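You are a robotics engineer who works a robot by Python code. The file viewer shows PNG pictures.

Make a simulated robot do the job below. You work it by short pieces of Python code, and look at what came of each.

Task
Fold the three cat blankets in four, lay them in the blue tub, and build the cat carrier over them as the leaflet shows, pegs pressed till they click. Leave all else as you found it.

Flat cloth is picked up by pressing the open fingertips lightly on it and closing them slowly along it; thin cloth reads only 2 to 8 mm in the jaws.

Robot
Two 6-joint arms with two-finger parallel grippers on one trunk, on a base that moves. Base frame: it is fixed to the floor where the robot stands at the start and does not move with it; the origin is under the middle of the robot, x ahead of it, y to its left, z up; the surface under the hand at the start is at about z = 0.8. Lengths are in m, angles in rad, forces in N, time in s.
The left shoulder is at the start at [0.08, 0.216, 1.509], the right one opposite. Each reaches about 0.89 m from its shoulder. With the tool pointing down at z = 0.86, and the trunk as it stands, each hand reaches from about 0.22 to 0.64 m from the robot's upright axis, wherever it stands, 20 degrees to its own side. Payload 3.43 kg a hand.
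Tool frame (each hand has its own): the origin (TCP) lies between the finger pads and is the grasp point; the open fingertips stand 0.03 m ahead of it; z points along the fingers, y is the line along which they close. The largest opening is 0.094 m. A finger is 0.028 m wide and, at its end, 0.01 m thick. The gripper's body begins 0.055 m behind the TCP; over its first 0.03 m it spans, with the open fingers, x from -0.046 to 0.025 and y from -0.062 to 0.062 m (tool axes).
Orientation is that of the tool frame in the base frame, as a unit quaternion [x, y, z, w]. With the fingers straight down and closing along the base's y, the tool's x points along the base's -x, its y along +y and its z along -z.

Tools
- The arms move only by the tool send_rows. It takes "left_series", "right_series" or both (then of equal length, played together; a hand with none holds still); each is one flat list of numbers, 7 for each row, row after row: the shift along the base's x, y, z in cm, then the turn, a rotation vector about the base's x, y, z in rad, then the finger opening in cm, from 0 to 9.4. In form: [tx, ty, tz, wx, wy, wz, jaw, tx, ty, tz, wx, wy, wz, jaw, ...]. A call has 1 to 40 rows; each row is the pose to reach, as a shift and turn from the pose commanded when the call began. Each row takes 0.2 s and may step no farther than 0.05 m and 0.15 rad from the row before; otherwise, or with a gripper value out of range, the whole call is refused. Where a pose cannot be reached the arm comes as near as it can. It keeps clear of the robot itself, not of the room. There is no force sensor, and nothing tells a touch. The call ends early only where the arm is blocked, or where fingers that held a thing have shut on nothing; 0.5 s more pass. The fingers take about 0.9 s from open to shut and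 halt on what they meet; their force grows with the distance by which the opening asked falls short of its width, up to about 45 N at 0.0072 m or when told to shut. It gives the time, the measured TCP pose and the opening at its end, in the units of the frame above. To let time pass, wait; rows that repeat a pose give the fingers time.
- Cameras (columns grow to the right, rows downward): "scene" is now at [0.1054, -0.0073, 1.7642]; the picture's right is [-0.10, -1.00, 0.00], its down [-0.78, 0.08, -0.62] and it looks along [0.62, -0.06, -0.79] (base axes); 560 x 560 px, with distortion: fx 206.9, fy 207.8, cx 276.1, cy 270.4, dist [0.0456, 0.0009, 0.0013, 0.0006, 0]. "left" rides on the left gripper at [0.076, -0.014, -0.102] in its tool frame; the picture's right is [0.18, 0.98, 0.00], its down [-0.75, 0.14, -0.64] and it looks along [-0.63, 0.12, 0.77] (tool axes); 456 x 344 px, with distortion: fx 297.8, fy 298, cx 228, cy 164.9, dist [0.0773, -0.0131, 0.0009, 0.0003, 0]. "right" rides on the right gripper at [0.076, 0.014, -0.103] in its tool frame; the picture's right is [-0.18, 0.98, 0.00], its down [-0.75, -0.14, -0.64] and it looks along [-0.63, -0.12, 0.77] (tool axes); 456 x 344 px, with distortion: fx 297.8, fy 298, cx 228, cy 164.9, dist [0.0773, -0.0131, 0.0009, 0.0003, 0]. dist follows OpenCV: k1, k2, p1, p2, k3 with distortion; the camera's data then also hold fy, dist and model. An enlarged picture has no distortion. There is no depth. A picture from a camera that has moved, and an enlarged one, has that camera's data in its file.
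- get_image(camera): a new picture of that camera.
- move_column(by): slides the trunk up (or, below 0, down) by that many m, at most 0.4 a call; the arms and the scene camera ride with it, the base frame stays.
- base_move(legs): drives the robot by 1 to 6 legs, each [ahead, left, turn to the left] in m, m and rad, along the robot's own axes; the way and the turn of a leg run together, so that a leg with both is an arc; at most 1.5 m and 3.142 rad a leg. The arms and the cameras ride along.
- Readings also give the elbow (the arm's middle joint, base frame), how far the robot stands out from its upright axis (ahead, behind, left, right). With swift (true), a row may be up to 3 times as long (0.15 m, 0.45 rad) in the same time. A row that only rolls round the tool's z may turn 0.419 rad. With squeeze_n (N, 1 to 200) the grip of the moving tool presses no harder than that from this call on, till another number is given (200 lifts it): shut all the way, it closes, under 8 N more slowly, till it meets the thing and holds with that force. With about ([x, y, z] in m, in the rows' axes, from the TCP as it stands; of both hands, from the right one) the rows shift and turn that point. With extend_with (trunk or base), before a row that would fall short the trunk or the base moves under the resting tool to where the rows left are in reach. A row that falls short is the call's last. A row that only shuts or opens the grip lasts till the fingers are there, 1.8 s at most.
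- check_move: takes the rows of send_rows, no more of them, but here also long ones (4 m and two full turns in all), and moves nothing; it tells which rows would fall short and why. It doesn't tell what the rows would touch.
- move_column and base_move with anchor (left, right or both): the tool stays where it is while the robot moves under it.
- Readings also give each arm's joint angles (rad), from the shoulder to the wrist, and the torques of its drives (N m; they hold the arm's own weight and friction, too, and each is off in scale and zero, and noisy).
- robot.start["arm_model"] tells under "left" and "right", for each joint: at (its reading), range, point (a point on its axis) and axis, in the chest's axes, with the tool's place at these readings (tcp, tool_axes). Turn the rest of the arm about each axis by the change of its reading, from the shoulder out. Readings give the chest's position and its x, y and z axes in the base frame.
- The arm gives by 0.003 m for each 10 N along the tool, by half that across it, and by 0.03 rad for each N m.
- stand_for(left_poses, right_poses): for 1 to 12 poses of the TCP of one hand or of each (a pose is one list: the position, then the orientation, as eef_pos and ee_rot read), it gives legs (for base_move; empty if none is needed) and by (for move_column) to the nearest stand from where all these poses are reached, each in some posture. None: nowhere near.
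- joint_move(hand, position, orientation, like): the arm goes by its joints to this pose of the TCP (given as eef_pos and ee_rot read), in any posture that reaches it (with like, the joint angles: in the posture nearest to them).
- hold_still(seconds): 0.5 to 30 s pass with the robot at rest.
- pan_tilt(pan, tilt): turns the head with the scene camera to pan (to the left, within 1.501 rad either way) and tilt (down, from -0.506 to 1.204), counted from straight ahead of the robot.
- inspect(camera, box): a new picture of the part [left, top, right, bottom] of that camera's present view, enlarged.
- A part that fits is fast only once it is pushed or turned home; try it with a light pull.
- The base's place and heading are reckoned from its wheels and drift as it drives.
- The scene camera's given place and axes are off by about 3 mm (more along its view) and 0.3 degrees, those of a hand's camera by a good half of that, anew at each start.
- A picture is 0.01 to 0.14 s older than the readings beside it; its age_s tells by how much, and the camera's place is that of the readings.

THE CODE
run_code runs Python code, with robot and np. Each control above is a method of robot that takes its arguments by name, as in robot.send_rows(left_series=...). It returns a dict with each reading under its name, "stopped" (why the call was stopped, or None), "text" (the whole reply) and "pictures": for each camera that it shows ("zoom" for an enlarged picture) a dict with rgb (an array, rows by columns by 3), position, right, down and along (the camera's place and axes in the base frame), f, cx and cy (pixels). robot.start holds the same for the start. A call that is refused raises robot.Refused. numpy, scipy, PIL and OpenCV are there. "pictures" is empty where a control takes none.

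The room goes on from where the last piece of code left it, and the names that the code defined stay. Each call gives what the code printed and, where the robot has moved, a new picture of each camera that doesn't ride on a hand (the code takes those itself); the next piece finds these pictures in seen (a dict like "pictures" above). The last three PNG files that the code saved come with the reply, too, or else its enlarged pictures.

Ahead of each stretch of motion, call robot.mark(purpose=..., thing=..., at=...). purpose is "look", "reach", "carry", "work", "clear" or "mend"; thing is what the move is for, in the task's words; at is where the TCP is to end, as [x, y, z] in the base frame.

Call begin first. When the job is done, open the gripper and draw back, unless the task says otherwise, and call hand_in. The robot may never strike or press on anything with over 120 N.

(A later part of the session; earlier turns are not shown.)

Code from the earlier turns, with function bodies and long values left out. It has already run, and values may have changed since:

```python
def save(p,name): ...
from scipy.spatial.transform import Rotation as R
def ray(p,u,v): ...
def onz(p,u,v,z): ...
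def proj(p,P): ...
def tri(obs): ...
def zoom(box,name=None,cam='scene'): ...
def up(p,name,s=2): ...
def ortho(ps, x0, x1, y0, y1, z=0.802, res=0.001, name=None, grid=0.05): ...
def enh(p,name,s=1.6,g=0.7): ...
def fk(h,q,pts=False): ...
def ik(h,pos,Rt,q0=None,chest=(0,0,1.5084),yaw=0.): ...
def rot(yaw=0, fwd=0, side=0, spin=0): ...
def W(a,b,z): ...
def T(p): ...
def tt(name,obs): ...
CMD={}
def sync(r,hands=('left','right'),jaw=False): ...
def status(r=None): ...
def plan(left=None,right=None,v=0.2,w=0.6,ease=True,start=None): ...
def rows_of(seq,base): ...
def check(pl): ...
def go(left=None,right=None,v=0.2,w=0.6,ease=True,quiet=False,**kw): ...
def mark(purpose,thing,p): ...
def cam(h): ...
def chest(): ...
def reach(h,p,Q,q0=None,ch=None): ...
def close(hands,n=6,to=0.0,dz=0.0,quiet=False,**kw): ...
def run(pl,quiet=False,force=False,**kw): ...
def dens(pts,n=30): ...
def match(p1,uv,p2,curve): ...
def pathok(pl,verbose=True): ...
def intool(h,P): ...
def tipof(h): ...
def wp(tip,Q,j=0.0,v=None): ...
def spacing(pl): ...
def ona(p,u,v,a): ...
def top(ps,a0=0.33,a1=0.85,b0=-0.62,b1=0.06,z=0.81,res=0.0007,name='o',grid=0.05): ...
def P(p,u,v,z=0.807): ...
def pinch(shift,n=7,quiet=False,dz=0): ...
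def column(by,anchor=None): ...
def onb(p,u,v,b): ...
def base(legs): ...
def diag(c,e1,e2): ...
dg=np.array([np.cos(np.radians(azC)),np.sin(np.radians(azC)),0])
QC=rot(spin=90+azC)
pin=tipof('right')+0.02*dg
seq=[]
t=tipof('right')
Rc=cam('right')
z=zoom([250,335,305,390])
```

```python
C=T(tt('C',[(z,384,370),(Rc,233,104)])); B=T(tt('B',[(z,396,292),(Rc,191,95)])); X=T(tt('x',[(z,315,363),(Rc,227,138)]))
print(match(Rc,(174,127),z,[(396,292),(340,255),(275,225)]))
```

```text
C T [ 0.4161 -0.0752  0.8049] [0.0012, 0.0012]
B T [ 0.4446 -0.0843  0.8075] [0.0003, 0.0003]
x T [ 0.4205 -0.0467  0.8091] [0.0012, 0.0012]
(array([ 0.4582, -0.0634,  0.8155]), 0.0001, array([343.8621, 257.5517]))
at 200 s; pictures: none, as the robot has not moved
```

```python
QC=rot(spin=78); g=np.array([0.4395,-0.064,0.7998])
mark('mend','brown cat blanket second corner',g+[0,0,0.03])
go(right=[wp(g+[0,-0.004,0.035],QC,0.068),wp(g,QC,0.068,0.04)],v=0.1)
Rb=cam('right')
pinch({'right':[0,0,0]},n=9)
Rc=cam('right'); enh(Rb,'Rb',1.6,0.7); enh(Rc,'Rc',1.6,0.7)
```

```text
left at [0.4704 0.2232 0.8345] err [-0.4 -0.2  1.8] rot err 0.005 jaw 0.0067 q [ 0.02 -0.14  0.    1.5  -0.   -1.36  0.2 ] tq [ 2.6  5.2 -0.2  5.   0.   0.2  0. ]
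right at [ 0.4391 -0.0644  0.8304] err [-0.4 -0.4  0.6] rot err 0.005 jaw 0.0689 q [-0.53 -0.11  0.    1.46 -0.   -1.34 -0.83] tq [-1.4  6.1 -0.8  6.1  0.2  0.1 -0.1]
t 202.6 stopped None chest [0.1022 0.0005 1.5071]
left at [0.4704 0.2232 0.8344] err [-0.4 -0.2  1.7] rot err 0.005 jaw 0.0070 q [ 0.02 -0.14  0.    1.5  -0.   -1.36  0.2 ] tq [ 2.5  5.3 -0.1  5.2  0.1  0.1  0. ]
right at [ 0.4396 -0.0647  0.8304] err [ 0.1 -0.7  0.6] rot err 0.005 jaw 0.0086 q [-0.53 -0.11  0.    1.46  0.   -1.34 -0.83] tq [-1.2  5.5 -0.4  6.4 -0.1 -0.1 -0. ]
t 216.6 stopped None chest [0.1021 0.0005 1.507 ]
at 217 s; pictures: scene, Rb.png, Rc.png
```

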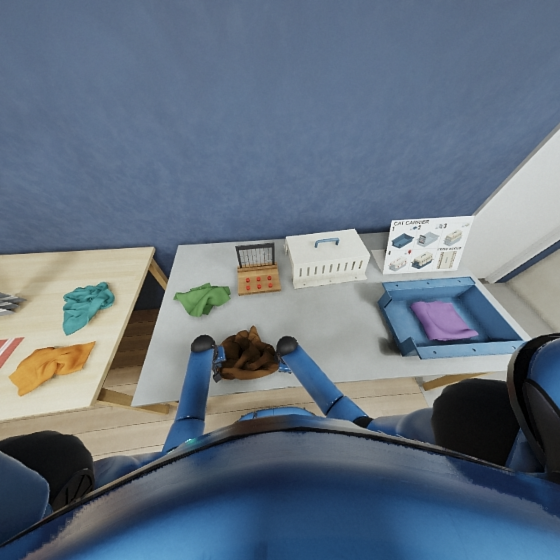

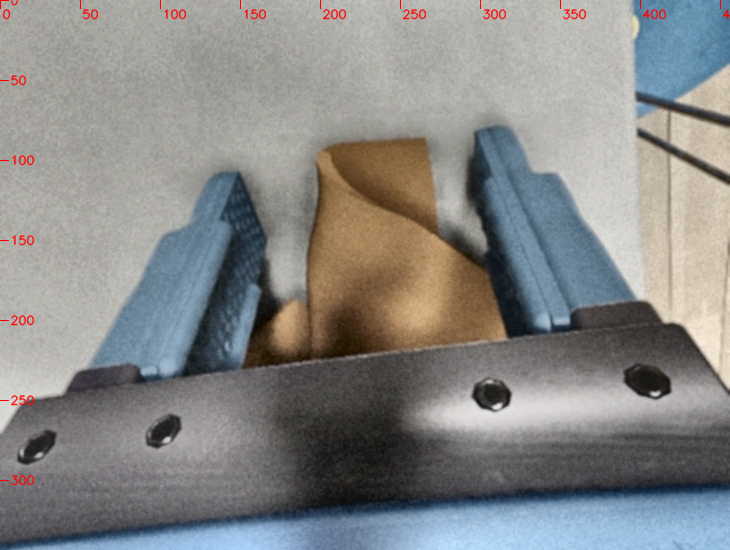

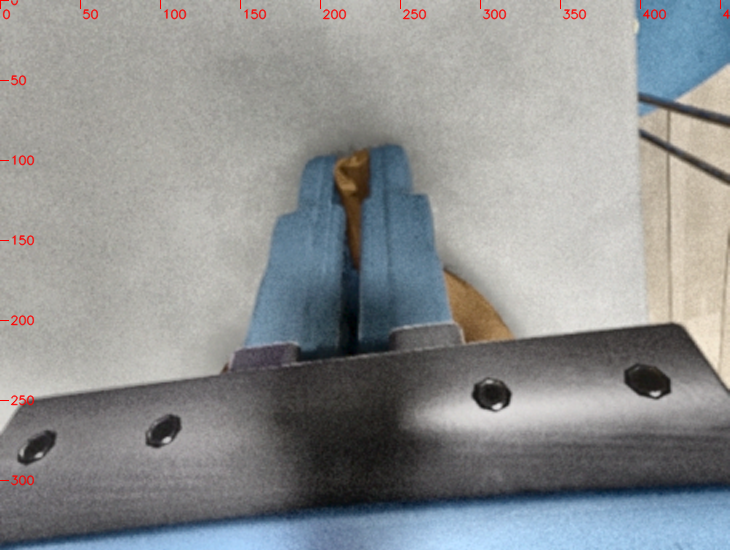

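```python
L=[wp((0.455,0.21,0.87),rot(spin=25,fwd=3)),wp((0.45,0.17,0.98),rot(spin=55,fwd=18,side=-15)),wp((0.56,0.125,1.13),rot(spin=80,fwd=32,side=-30)),wp((0.69,0.095,1.28),rot(spin=90,fwd=40,side=-35))]
Rr=[wp((0.435,-0.072,0.87),rot(spin=80,fwd=3)),wp((0.44,-0.11,0.98),rot(spin=85,fwd=20)),wp((0.56,-0.155,1.13),rot(spin=90,fwd=38)),wp((0.69,-0.187,1.28),rot(spin=90,fwd=48))]
pl=plan(L,Rr,v=0.15,w=0.6); pathok(pl); print(spacing(pl))
mark('work','brown cat blanket',(0.67,-0.187,1.30))
run(pl)
robot.hold_still(seconds=0.5)
z=zoom([195,210,335,350]); enh(z,'z',1.8,0.7)
```

```text
left 23 worst 0.0000 end [-0.05  0.34  0.    2.23  0.43 -1.75  2.11] min [-0.05 -0.44  0.    1.53  0.   -1.75  0.22] max [ 0.07  0.34  0.    2.37  0.45 -1.37  2.11]
right 23 worst 0.0000 end [-0.08  0.32  0.    2.32 -0.06 -1.81 -1.53] min [-0.54 -0.43  0.    1.49 -0.2  -1.81 -1.53] max [-0.08  0.32  0.    2.44 -0.   -1.36 -0.83]
[0.288 0.286 0.283 0.281 0.28  0.279 0.279 0.28  0.28  0.28  0.28  0.28  0.28  0.28  0.28  0.28  0.281 0.281 0.281 0.282 0.282 0.282 0.282]
left at [0.6714 0.1082 1.299 ] err [0.7 0.  0.2] rot err 0.004 jaw 0.0065 q [-0.05  0.35  0.    2.23  0.43 -1.75  2.12] tq [ 2.7 13.6 -0.1  5.5  0.1  1.2  0. ]
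right at [ 0.6676 -0.1874  1.3   ] err [-0.1 -0.4 -0.1] rot err 0.002 jaw 0.0084 q [-0.08  0.32  0.    2.33 -0.06 -1.81 -1.53] tq [-1.3 12.6 -0.6  5.  -0.1  1.  -0.1]
t 221.7 stopped None chest [0.1027 0.0005 1.507 ]
at 223 s; pictures: scene, z.png
```

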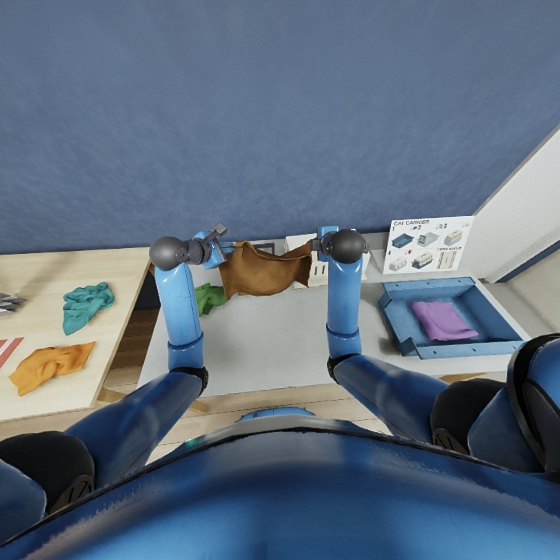

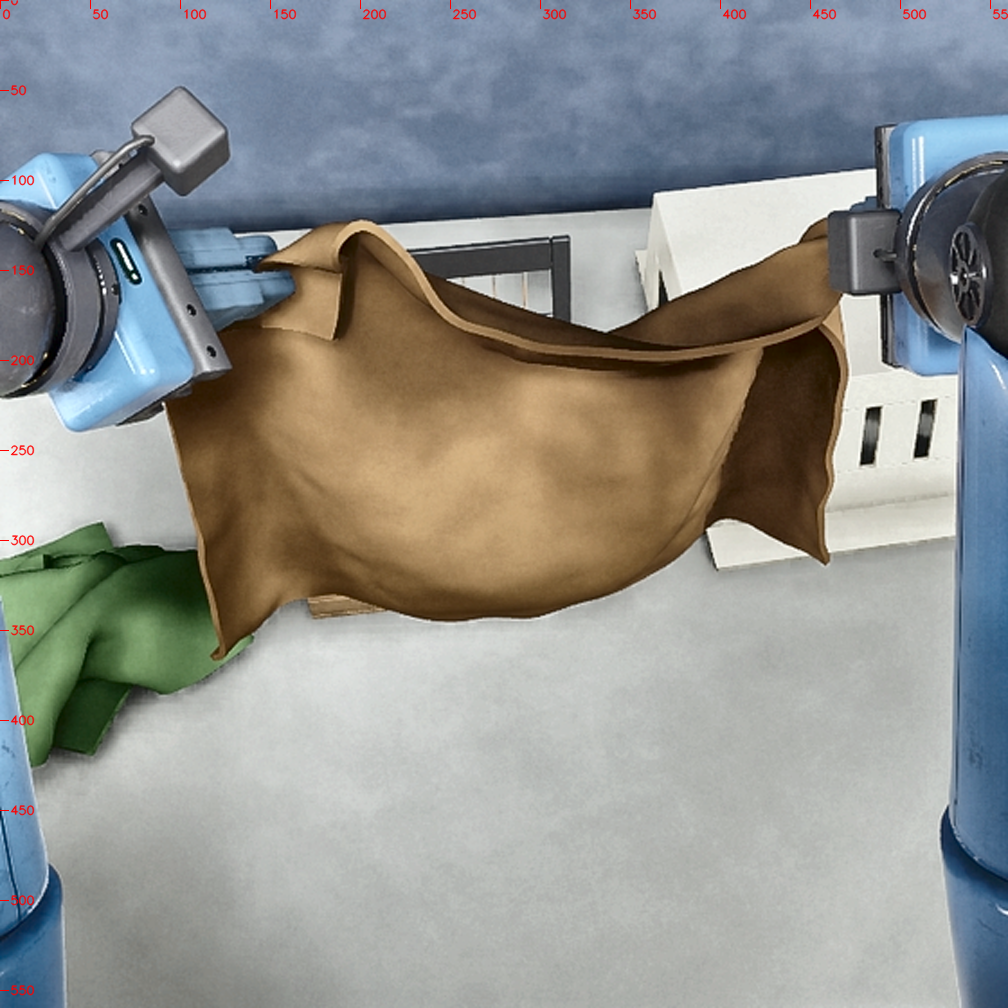

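```python
go([wp((0.70,0.085,1.21),rot(spin=90,fwd=30,side=-35))],[wp((0.70,-0.27,1.22),rot(spin=90,fwd=38))],v=0.1)
robot.hold_still(seconds=0.5)
z=zoom([190,215,340,365]); enh(z,'z',1.8,0.7)
```

```text
left at [0.6854 0.0972 1.2311] err [ 0.4 -2.7 -0.2] rot err 0.005 jaw 0.0067 q [-0.04  0.33  0.    2.04  0.51 -1.71  2.02] tq [ 6.6 14.4 -0.1  5.8 -0.9  0.9  0.1]
right at [ 0.6822 -0.268   1.2432] err [ 0.7  2.  -0.4] rot err 0.008 jaw 0.0084 q [ 0.15  0.33  0.    2.15  0.1  -1.82 -1.66] tq [ 2.6 13.1 -0.8  6.2 -1.4  0.9 -0.1]
t 227.9 stopped None chest [0.103  0.0004 1.507 ]
at 229 s; pictures: scene, z.png
```

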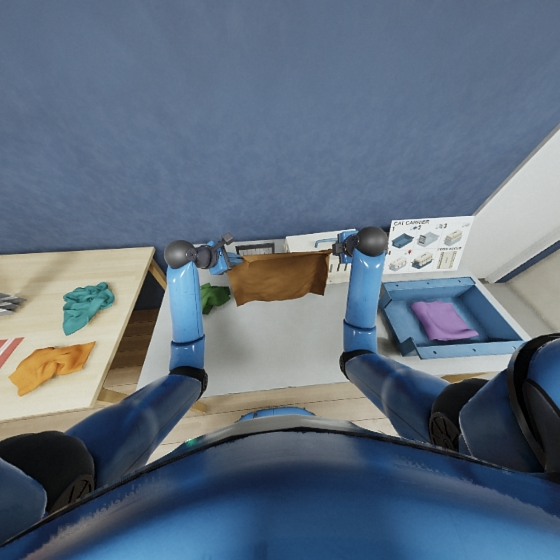

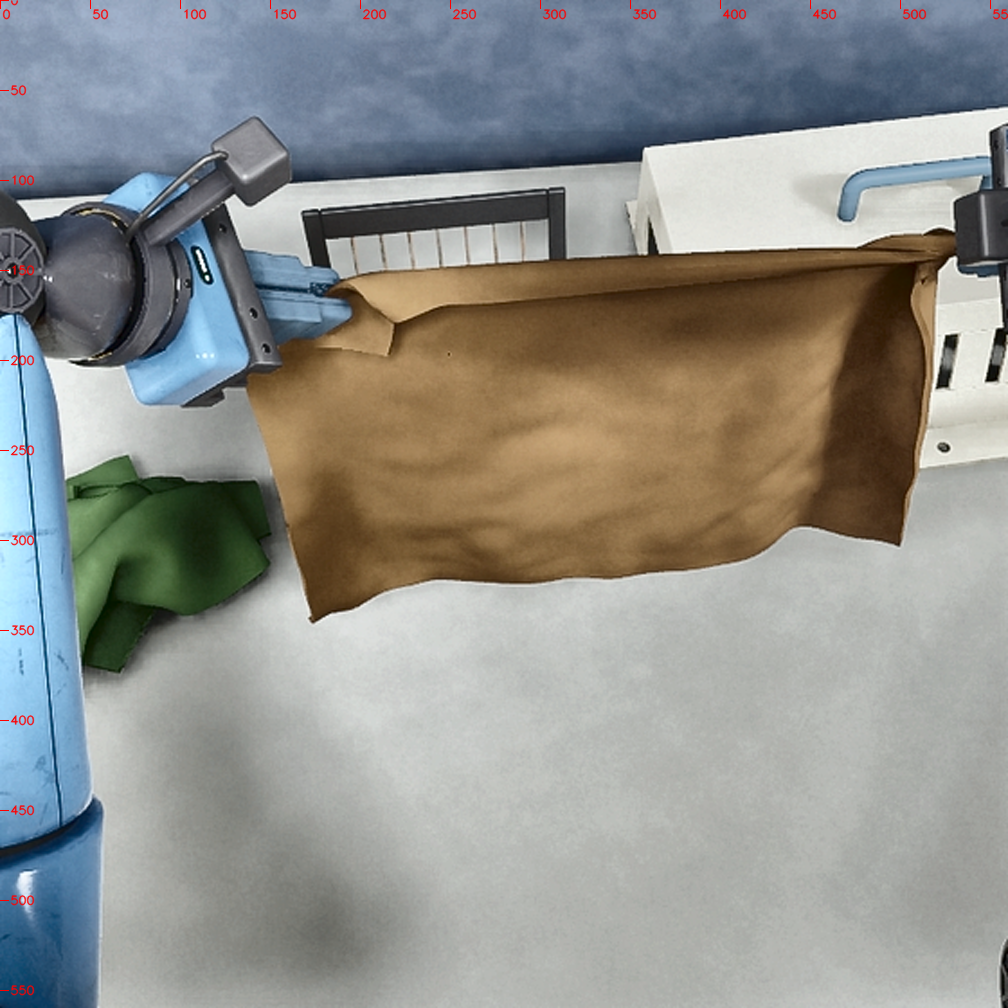

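```python
for uv in [(173,345),(500,302),(300,324),(420,312),(138,207),(215,197)]: print(uv,ona(z,*uv,0.69),ona(z,*uv,0.70))
bl,br=0.075,-0.267
path=[(0.735,1.165,32,34),(0.69,1.10,28,30),(0.59,1.02,24,25),(0.47,0.935,18,20),(0.385,0.895,14,15)]
L=[wp((a,bl,zz-0.004),rot(fwd=fl,side=-32,spin=90)) for a,zz,fl,fr in path]
Rr=[wp((a-0.004,br,zz+0.008),rot(fwd=fr,side=0,spin=90)) for a,zz,fl,fr in path]
pl=plan(L,Rr,v=0.12,w=0.5); pathok(pl); print(spacing(pl)); check(pl)
```

```text
(173, 345) [0.69   0.1346 0.8918] [0.7    0.1375 0.8737]
(500, 302) [ 0.69   -0.2746  0.9319] [ 0.7    -0.2802  0.9147]
(300, 324) [ 0.69   -0.0254  0.9181] [ 0.7    -0.0258  0.9006]
(420, 312) [ 0.69   -0.175   0.9234] [ 0.7    -0.1785  0.906 ]
(138, 207) [0.69   0.127  1.1698] [0.7    0.1297 1.1575]
(215, 197) [0.69   0.0517 1.1766] [0.7    0.0529 1.1644]
left 23 worst 0.0000 end [-0.14 -0.55  0.    1.94  0.56 -1.1   1.59] min [-0.14 -0.55  0.    1.85  0.42 -1.69  1.59] max [-0.04  0.34  0.    2.01  0.56 -1.1   2.01]
right 23 worst 0.0000 end [ 0.36 -0.58  0.    2.1   0.1  -1.27 -1.95] min [ 0.13 -0.58  0.    1.95  0.07 -1.81 -1.95] max [ 0.36  0.36  0.    2.13  0.1  -1.27 -1.66]
[0.353 0.348 0.343 0.342 0.342 0.342 0.342 0.342 0.342 0.342 0.342 0.342 0.342 0.342 0.342 0.342 0.342 0.342 0.342 0.342 0.342 0.342 0.342]
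23 rows; check: right hand would fall short: row 21, 22, 23 (row 21: the arm would meet the robot's body; short by 0.013 m and 0.017 rad; no clear posture reaches the last pose from here; it does with the base -0.1 m ahead and 0.0 to the left; it does with the tool turned by [-0.209, -0.157, -0.052] rad about the base axes; with extend_with the robot looks for a place from which the rows are in reach)
at 231 s; pictures: scene
```

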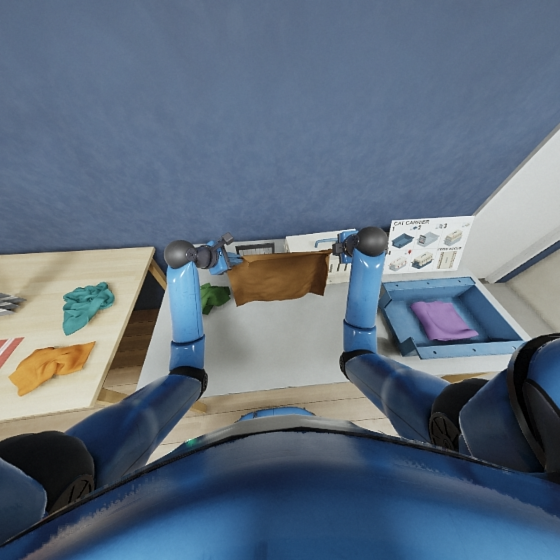

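```python
path=[(0.735,1.155,32,34),(0.69,1.09,28,28),(0.59,1.01,20,20),(0.48,0.93,10,8),(0.40,0.885,4,2)]
L=[wp((a,bl,zz-0.004),rot(fwd=fl,side=-32,spin=90)) for a,zz,fl,fr in path]
Rr=[wp((a-0.004,br,zz+0.008),rot(fwd=fr,side=0,spin=90)) for a,zz,fl,fr in path]
pl=plan(L,Rr,v=0.12,w=0.5)
mark('work','brown cat blanket',(0.40,br,0.92))
run(pl)
z=zoom([190,260,360,430]); enh(z,'z',1.8,0.7)
top(z,0.33,0.85,-0.40,0.28,z=0.806);
```

```text
left at [0.398  0.0904 0.9068] err [ 0.1 -0.5  0.4] rot err 0.007 jaw 0.0065 q [-0.09 -0.4   0.    1.84  0.57 -1.34  1.57] tq [3.2 1.3 0.1 6.6 0.2 0.1 0. ]
right at [ 0.3946 -0.2666  0.9233] err [-0.3  0.4  0.3] rot err 0.004 jaw 0.0081 q [ 0.25 -0.4   0.    1.99  0.01 -1.55 -1.82] tq [-1.3  2.1 -0.4  7.2 -0.4 -0.1 -0. ]
t 235.5 stopped None chest [0.1025 0.0006 1.507 ]
at 236 s; pictures: scene, z.png, o.png
```

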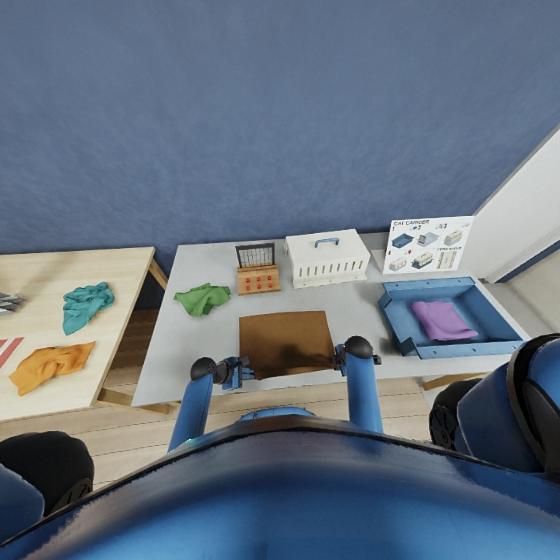

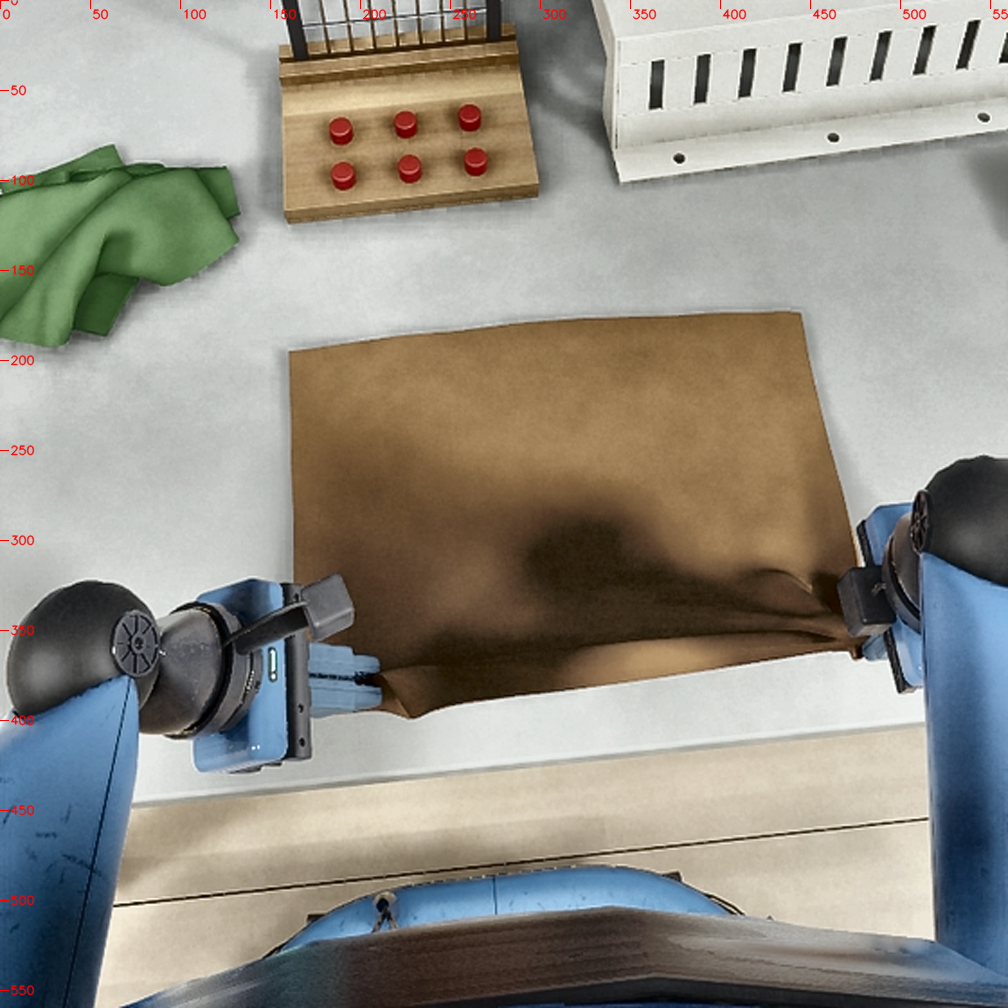

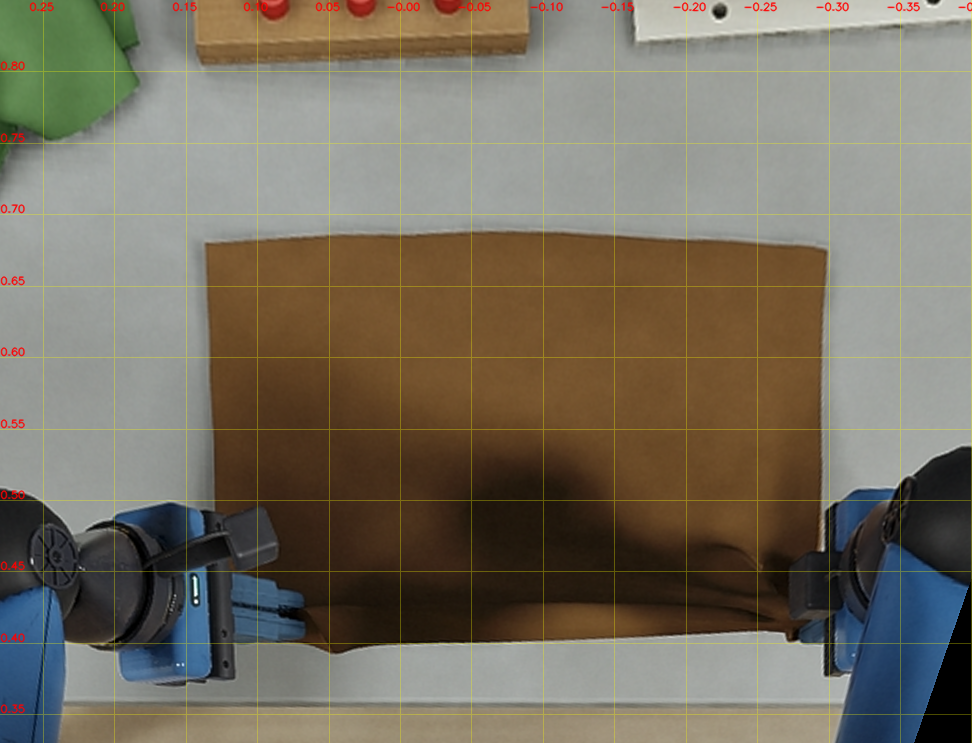

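```python
mark('work','brown cat blanket',(0.62,-0.265,0.87))
column(-0.10,'both')
L=[wp((0.46,0.077,0.925),rot(fwd=12,side=-30,spin=90)),wp((0.54,0.078,0.915),rot(fwd=4,side=-28,spin=90)),wp((0.603,0.078,0.86),rot(fwd=-10,side=-25,spin=90))]
Rr=[wp((0.46,-0.267,0.935),rot(fwd=16,spin=90)),wp((0.54,-0.266,0.925),rot(fwd=12,spin=90)),wp((0.605,-0.265,0.865),rot(fwd=-2,spin=90))]
pl=plan(L,Rr,v=0.12,w=0.5); pathok(pl); print(spacing(pl))
run(pl)
z=zoom([190,250,360,420]); enh(z,'z',1.8,0.7)
top(z,0.33,0.85,-0.40,0.28,z=0.812);
Rc=cam('right'); enh(Rc,'Rc',1.6,0.7)
```

```text
left at [0.3977 0.0906 0.9068] err [-0.2 -0.3  0.4] rot err 0.007 jaw 0.0065 q [-0.09 -0.43  0.    2.17  0.55 -1.59  1.73] tq [ 3.4  1.6 -0.1  6.8  0.3  0.2  0. ]
right at [ 0.3951 -0.2665  0.9233] err [0.2 0.5 0.3] rot err 0.004 jaw 0.0081 q [ 0.25 -0.38  0.    2.29  0.01 -1.87 -1.82] tq [-1.3  1.4 -0.6  6.9 -0.4  0.1 -0. ]
t 237.7 stopped None chest [0.1024 0.0006 1.4085]
left 13 worst 0.0000 end [-0.09  0.31  0.    1.37  0.46 -1.8   1.7 ] min [-0.11 -0.42  0.    1.37  0.46 -1.83  1.7 ] max [-0.08  0.31  0.    2.24  0.54 -1.6   1.83]
right 13 worst 0.0000 end [ 0.12  0.22  0.    1.58 -0.   -1.84 -1.69] min [ 0.12 -0.38  0.    1.58 -0.   -1.87 -1.82] max [ 0.25  0.22  0.    2.36  0.06 -1.77 -1.69]
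[0.342 0.343 0.343 0.344 0.344 0.344 0.344 0.344 0.344 0.344 0.343 0.343 0.343]
left at [0.6084 0.0902 0.8869] err [ 0.2 -0.3  0.1] rot err 0.006 jaw 0.0065 q [-0.09  0.3   0.    1.37  0.46 -1.8   1.7 ] tq [ 3.2 13.8  0.   6.5  0.   0.   0.1]
right at [ 0.6059 -0.265   0.8954] err [-0.2 -0.   0.4] rot err 0.007 jaw 0.0081 q [ 0.12  0.22  0.    1.59 -0.   -1.83 -1.69] tq [ 0.  11.6 -0.4  7.1 -0.3  0.  -0.1]
t 240.8 stopped None chest [0.1023 0.0006 1.4085]
at 241 s; pictures: scene, z.png, o.png, Rc.png
```

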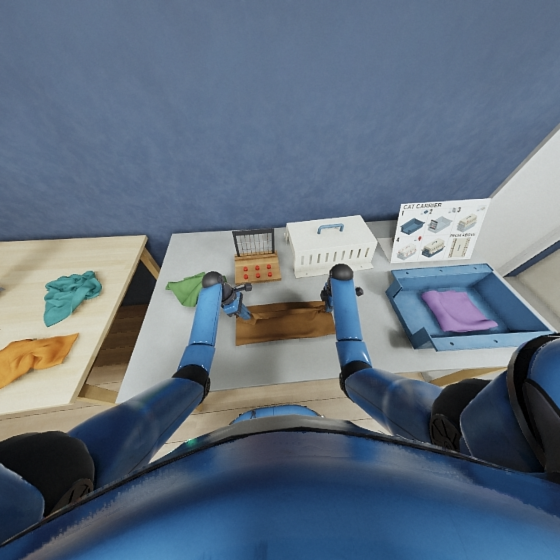

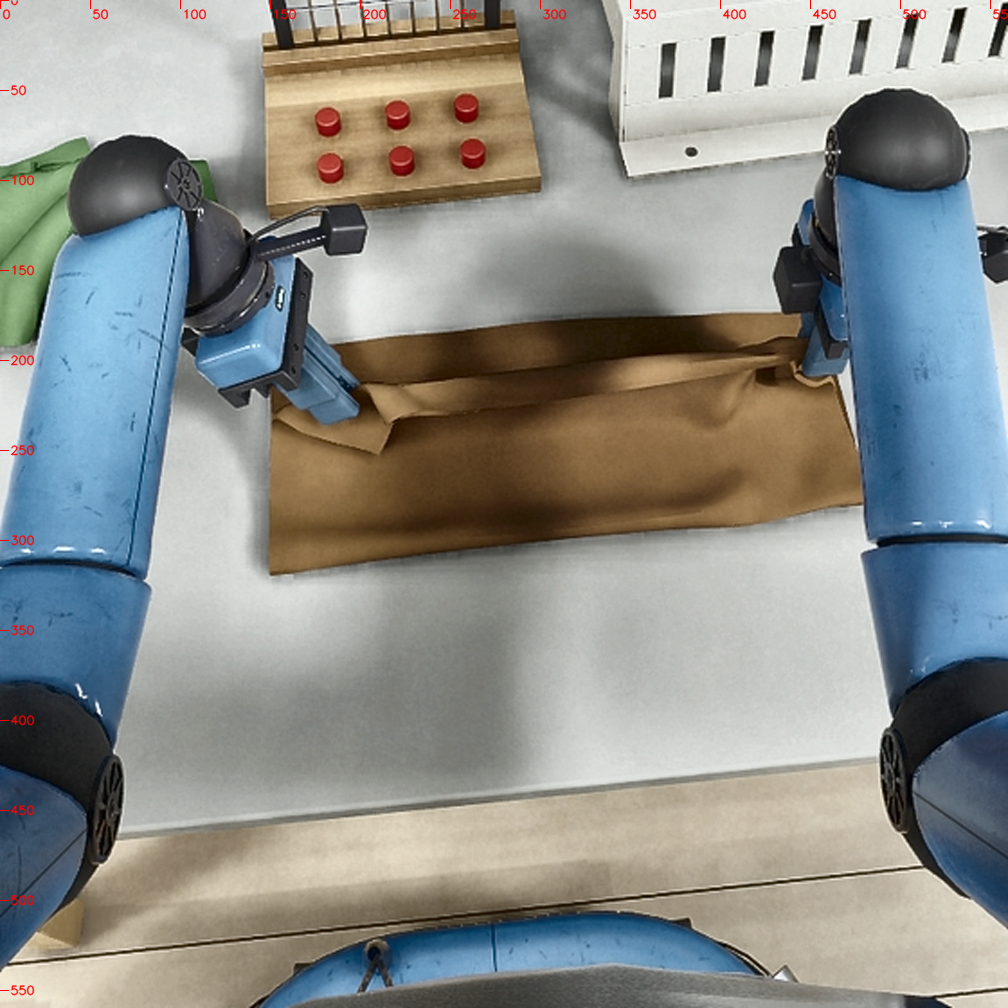

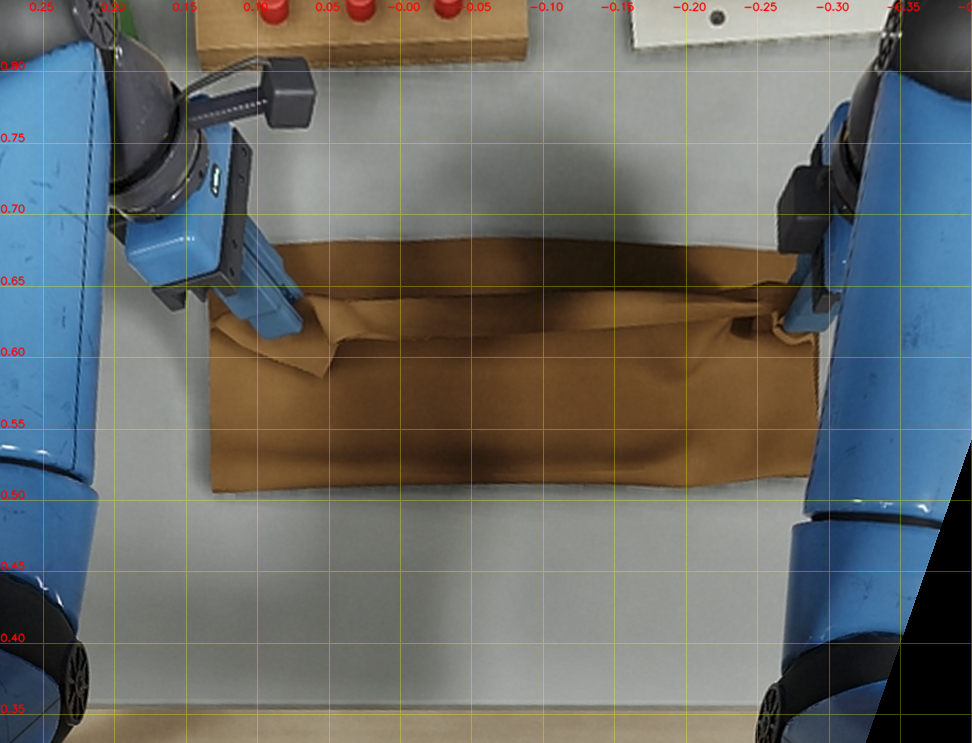

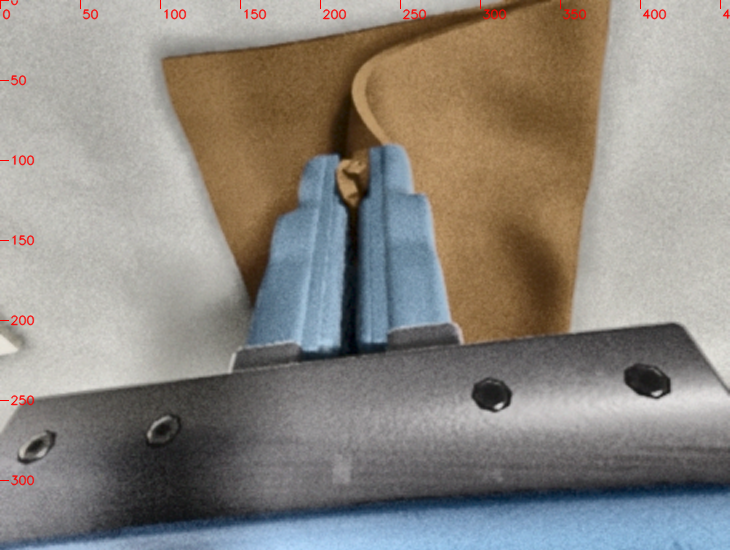

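```python
Ql=rot(fwd=-18,side=-25,spin=90); Qr=rot(fwd=-12,spin=90)
pl=plan([wp((0.603,0.080,0.85),rot(fwd=-14,side=-25,spin=90)),wp((0.605,0.078,0.835),Ql)],[wp((0.585,-0.263,0.86),rot(fwd=-6,spin=90)),wp((0.590,-0.263,0.838),Qr)],v=0.05); pathok(pl)
run(pl,quiet=True)
z0=zoom([190,250,360,420]); top(z0,0.43,0.75,-0.36,0.2,z=0.812,name='o0');
mark('clear','brown cat blanket',(0.66,-0.30,0.93))
pl=plan([wp((0.615,0.080,0.836),Ql,0.035),wp((0.655,0.10,0.86),rot(fwd=-10,side=-25,spin=90),0.04,0.08),wp((0.64,0.16,0.90),rot(fwd=5,side=-18,spin=70),0.06)],
   [wp((0.60,-0.265,0.839),Qr,0.035),wp((0.64,-0.28,0.865),rot(fwd=-4,spin=90),0.04,0.08),wp((0.63,-0.35,0.91),rot(fwd=8,spin=70),0.06)],v=0.12); pathok(pl)
run(pl)
z=zoom([190,250,360,420]); enh(z,'z',1.8,0.7)
top(z,0.43,0.75,-0.36,0.2,z=0.81);
```

```text
left 7 worst 0.0000 end [-0.09  0.43  0.    1.08  0.45 -1.79  1.63] min [-0.09  0.31  0.    1.08  0.45 -1.81  1.63] max [-0.09  0.43  0.    1.35  0.46 -1.79  1.69]
right 7 worst 0.0000 end [ 0.11  0.29  0.    1.38 -0.02 -1.88 -1.68] min [ 0.11  0.21  0.    1.38 -0.02 -1.9  -1.69] max [ 0.12  0.29  0.    1.59 -0.01 -1.84 -1.68]
left 11 worst 0.0000 end [ 0.03  0.24  0.    1.62  0.32 -1.77  1.28] min [-0.09  0.24  0.    1.03  0.32 -1.79  1.28] max [ 0.03  0.48  0.    1.62  0.45 -1.74  1.63]
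right 11 worst 0.0000 end [ 0.32  0.25  0.    1.68  0.04 -1.79 -1.52] min [ 0.11  0.25  0.    1.34 -0.02 -1.88 -1.71] max [ 0.32  0.35  0.    1.68  0.04 -1.79 -1.52]
left at [0.6374 0.1681 0.9292] err [ 0.  -1.1  0.8] rot err 0.004 jaw 0.0589 q [ 0.03  0.24  0.    1.62  0.33 -1.78  1.28] tq [ 2.3 14.  -0.   6.6  0.2  0.2  0.1]
right at [ 0.6261 -0.3504  0.9398] err [ 0.3 -0.4  0.1] rot err 0.002 jaw 0.0586 q [ 0.32  0.25  0.    1.68  0.04 -1.8  -1.53] tq [-1.2 12.7 -0.4  7.3  0.   0.1 -0.1]
t 246.2 stopped None chest [0.1028 0.0005 1.4085]
at 246 s; pictures: scene, o0.png, z.png, o.png
```

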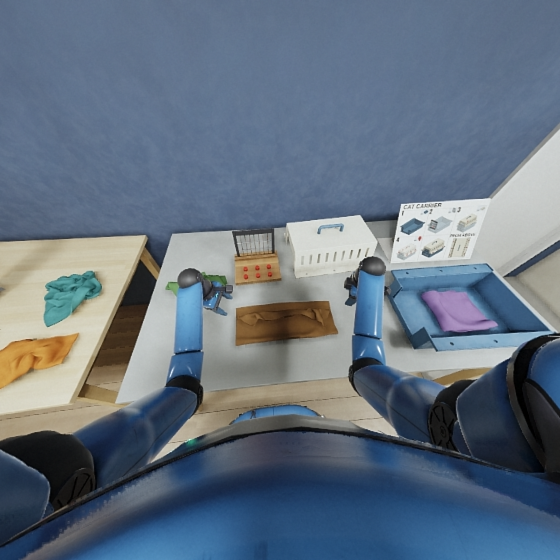

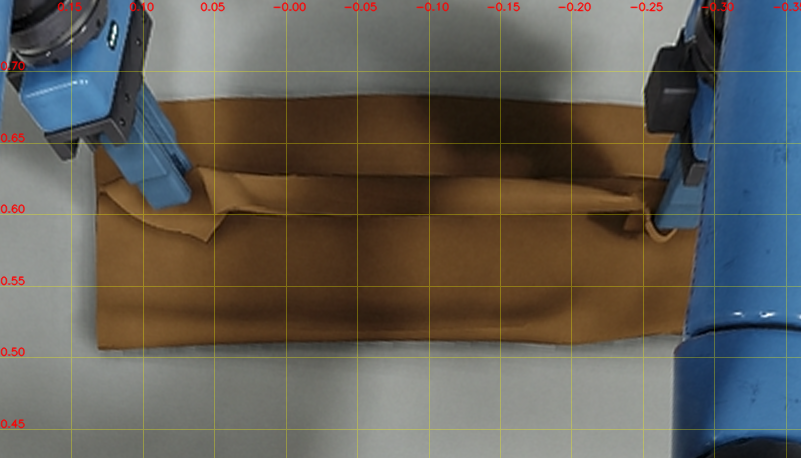

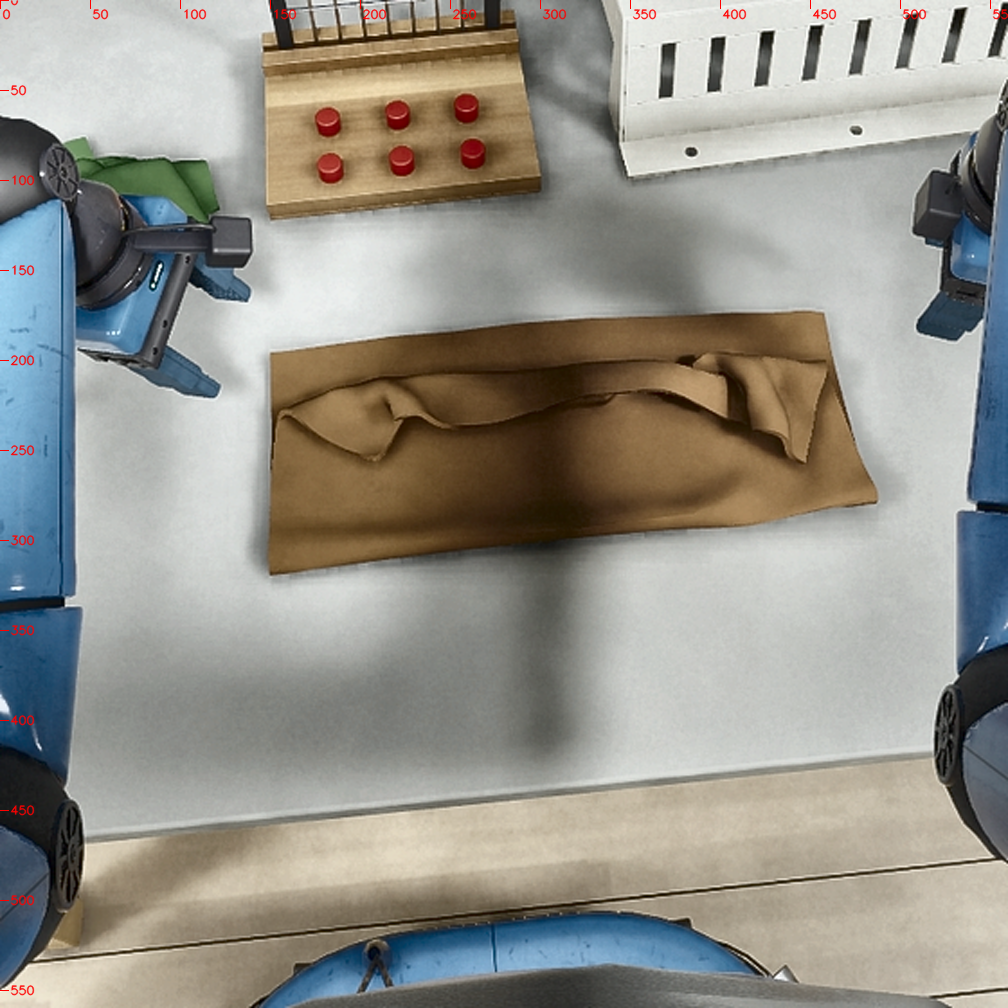

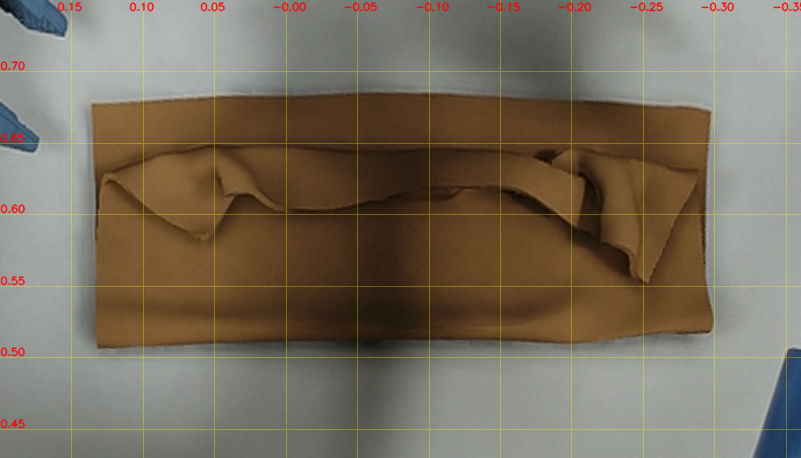

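```python
zs0=zoom([228,295,288,355]); zs1_=zoom([285,290,345,350])
mark('mend','brown cat blanket',(0.55,0.07,0.85))
pl=plan([wp((0.555,0.075,0.865),rot(fwd=22),0.05)],[wp((0.535,-0.245,0.865),rot(fwd=22),0.05)],v=0.15,w=0.7); pathok(pl)
run(pl)
Lc=cam('left'); Rc=cam('right'); enh(Lc,'Lc',2,0.7); enh(Rc,'Rc',2,0.7)
a=np.hstack([zs0['rgb'],zs1_['rgb']]); enh({'rgb':a},'z',1.4,0.7)
```

```text
left 12 worst 0.0000 end [-0.46 -0.1   0.    1.91 -0.17 -1.46  0.45] min [-0.46 -0.1   0.    1.63 -0.17 -1.77  0.45] max [ 0.02  0.24  0.    1.91  0.31 -1.46  1.26]
right 12 worst 0.0000 end [ 0.12 -0.25  0.    2.04  0.04 -1.41 -0.11] min [ 0.12 -0.25  0.    1.69  0.04 -1.79 -1.49] max [ 0.32  0.24  0.    2.04  0.1  -1.41 -0.11]
left at [0.5437 0.0737 0.8932] err [-0.  -1.3  0.4] rot err 0.006 jaw 0.0500 q [-0.47 -0.1   0.    1.91 -0.17 -1.46  0.46] tq [ 2.7  7.4  0.   6.7 -0.2  0.5  0.1]
right at [ 0.524  -0.2449  0.8929] err [0.2 0.1 0.1] rot err 0.006 jaw 0.0505 q [ 0.12 -0.25  0.    2.04  0.04 -1.41 -0.11] tq [-0.2  5.1 -0.8  7.4  0.1  0.3 -0.1]
t 249.0 stopped None chest [0.1026 0.0007 1.4085]
at 249 s; pictures: scene, Lc.png, Rc.png, z.png
```

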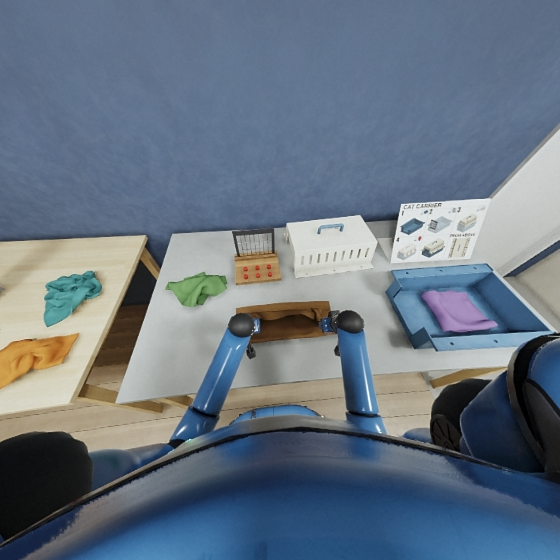

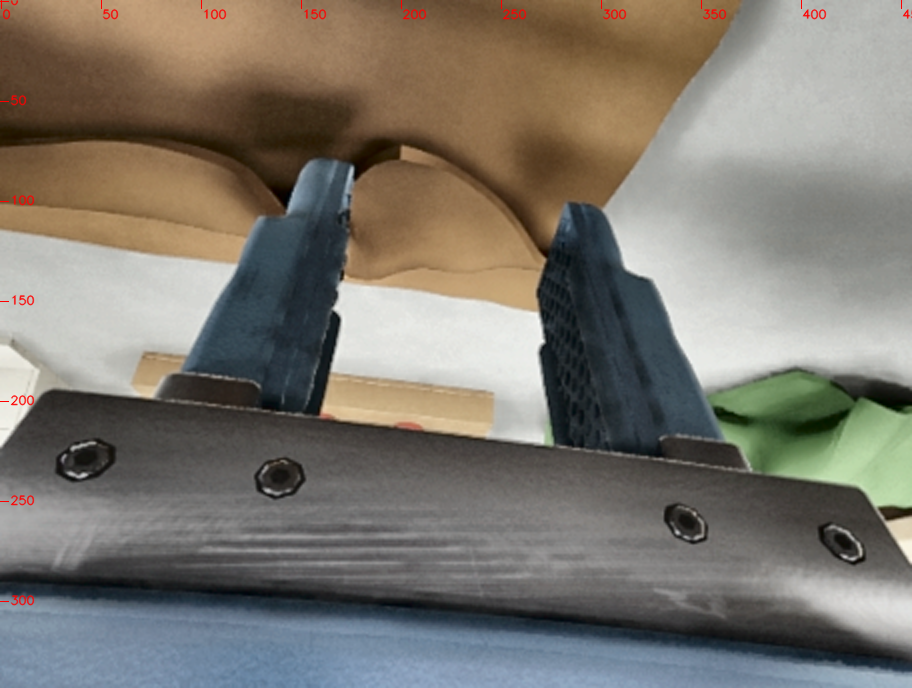

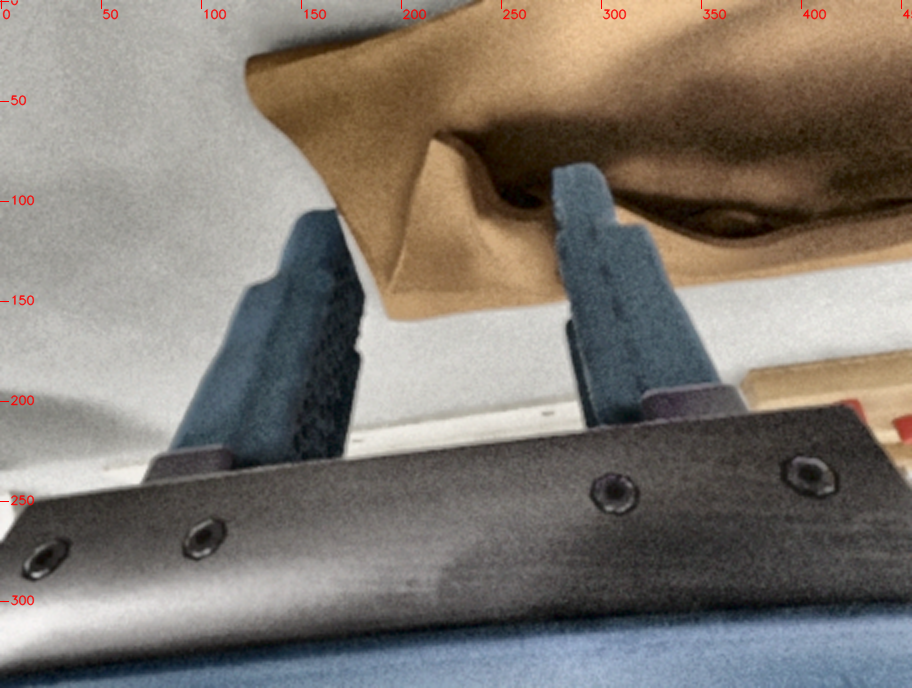

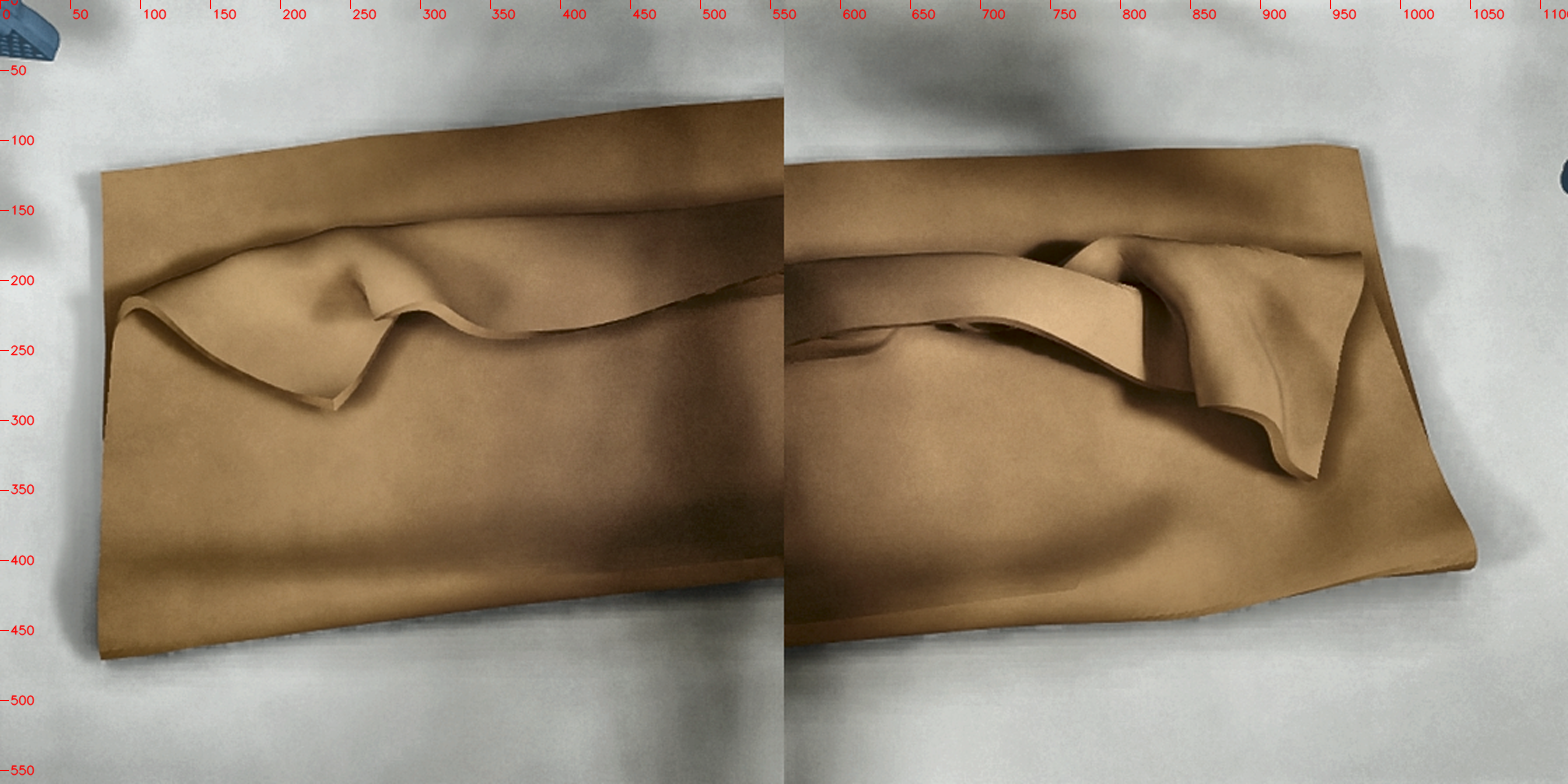

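```python
tt('Ltip',[(zs0,238,287),(Lc,200,79)])
ed=[(238,287),(200,275),(160,255),(125,225),(97,212),(86,222)]
for uv in [(220,83),(240,97),(255,113),(268,130)]: print('Ledge',match(Lc,uv,zs0,ed))
ed=[(238,287),(258,262),(275,232),(290,217),(305,216),(330,232),(360,238),(420,233),(480,218)]
for uv in [(185,84),(135,98),(110,80),(70,71),(20,72)]: print('Ledge2',match(Lc,uv,zs0,ed))
tt('Rtip',[(zs1_,940-560,340),(Rc,217,68)])
ed=[(380,340),(388,290),(400,230),(413,200),(413,182)]
for uv in [(212,90),(205,115),(198,138)]: print('Redge',match(Rc,uv,zs1_,ed))
ed=[(380,340),(360,325),(348,300),(320,290),(295,288)]
for uv in [(232,76),(242,92),(255,102),(272,103)]: print('Redge2',match(Rc,uv,zs1_,ed))
ed=[(257,272),(220,255),(185,233),(150,226),(100,230),(50,237),(0,243)]
for uv in [(310,102),(340,116),(365,122),(400,116),(450,106)]: print('Rmid',match(Rc,uv,zs1_,ed))
```

```text
Ltip T [0.5786 0.0562 0.8234] [0.0004, 0.0004]
Ledge (array([0.5883, 0.0702, 0.8146]), 0.0, array([207.8621, 277.4828]))
Ledge (array([0.5968, 0.0859, 0.8162]), 0.0001, array([173.7931, 261.8966]))
Ledge (array([0.6071, 0.0997, 0.8196]), 0.0001, array([143.1034, 240.5172]))
Ledge (array([0.615 , 0.1121, 0.8272]), 0.0001, array([114.3793, 220.069 ]))
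Ledge2 (array([0.592 , 0.0469, 0.8176]), 0.0, array([257.3103, 262.8621]))
Ledge2 (array([0.6017, 0.0155, 0.829 ]), 0.0001, array([322.2414, 227.0345]))
Ledge2 (array([ 0.5989, -0.0023,  0.8199]), 0.0001, array([362.069 , 237.8276]))
Ledge2 (array([ 0.5996, -0.0276,  0.8181]), 0.0, array([415.8621, 233.3448]))
Ledge2 (array([ 0.6006, -0.0549,  0.8254]), 0.0001, array([473.7931, 219.5517]))
Rtip T [ 0.549  -0.2513  0.8181] [0.0002, 0.0002]
Redge (array([ 0.5679, -0.2589,  0.8176]), 0.0, array([386.3448, 300.3448]))
Redge (array([ 0.593 , -0.2699,  0.8176]), 0.0001, array([396.2759, 248.6207]))
Redge (array([ 0.6123, -0.2808,  0.8242]), 0.0, array([411.6552, 203.1034]))
Redge2 (array([ 0.5557, -0.2433,  0.8203]), 0.0, array([360.6897, 325.5172]))
Redge2 (array([ 0.5448, -0.2376,  0.8441]), 0.0, array([363.4483, 327.5862]))
Redge2 (array([ 0.5634, -0.2313,  0.8375]), 0.0, array([337.3793, 296.2069]))
Redge2 (array([ 0.568 , -0.2208,  0.8368]), 0.0, array([312.2414, 289.3793]))
Rmid (array([ 0.5872, -0.194 ,  0.8263]), 0.0001, array([242.9655, 265.5517]))
Rmid (array([ 0.5954, -0.175 ,  0.8362]), 0.0, array([201.8966, 243.6207]))
Rmid (array([ 0.603 , -0.1579,  0.8393]), 0.0, array([163.2759, 228.6552]))
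Rmid (array([ 0.6062, -0.1338,  0.8369]), 0.0, array([110.3448, 229.1724]))
Rmid (array([ 0.6053, -0.103 ,  0.8358]), 0.0, array([ 44.8276, 237.6207]))
at 249 s; pictures: none, as the robot has not moved
```

```python
gL=np.array([0.590,0.062,0.8115]); gR=np.array([0.564,-0.245,0.8115])
mark('mend','brown cat blanket',gL+[0,0,0.03])
go([wp(gL+[-0.008,0,0.032],rot(fwd=3),0.06),wp(gL,rot(),0.06,0.04)],[wp(gR+[-0.006,0,0.032],rot(fwd=3),0.052),wp(gR,rot(),0.052,0.04)],v=0.08)
Lb=cam('left'); Rb=cam('right')
pinch({'left':[0,0,0],'right':[0,0,0]},n=7)
Lc=cam('left'); Rc=cam('right')
a=np.vstack([np.hstack([Lb['rgb'],Rb['rgb']]),np.hstack([Lc['rgb'],Rc['rgb']])]); enh({'rgb':a},'z',1.5,0.7)
```

```text
left at [0.5895 0.0612 0.8426] err [-0.5 -0.8  1.1] rot err 0.003 jaw 0.0599 q [-0.37  0.22  0.    1.41  0.   -1.64  0.37] tq [ 2.7 12.8 -0.2  6.1 -0.   0.1  0. ]
right at [ 0.5641 -0.2451  0.8422] err [ 0.1 -0.1  0.7] rot err 0.005 jaw 0.0505 q [ 0.08  0.07  0.    1.61  0.   -1.68 -0.08] tq [-1.   8.  -0.5  6.4  0.  -0.2 -0.1]
t 251.3 stopped None chest [0.1024 0.0006 1.4085]
left at [0.5894 0.0617 0.8422] err [-0.6 -0.3  0.7] rot err 0.006 jaw 0.0035 q [-0.37  0.22  0.    1.41 -0.   -1.63  0.37] tq [ 2.4 12.9 -0.   6.4 -0.   0.1  0. ]
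right at [ 0.5641 -0.2446  0.842 ] err [0.1 0.4 0.5] rot err 0.006 jaw 0.0078 q [ 0.08  0.07  0.    1.61 -0.   -1.68 -0.08] tq [-0.8  8.4 -0.4  6.  -0.2 -0.  -0.1]
t 260.3 stopped None chest [0.1022 0.0009 1.4085]
at 260 s; pictures: scene, z.png
```

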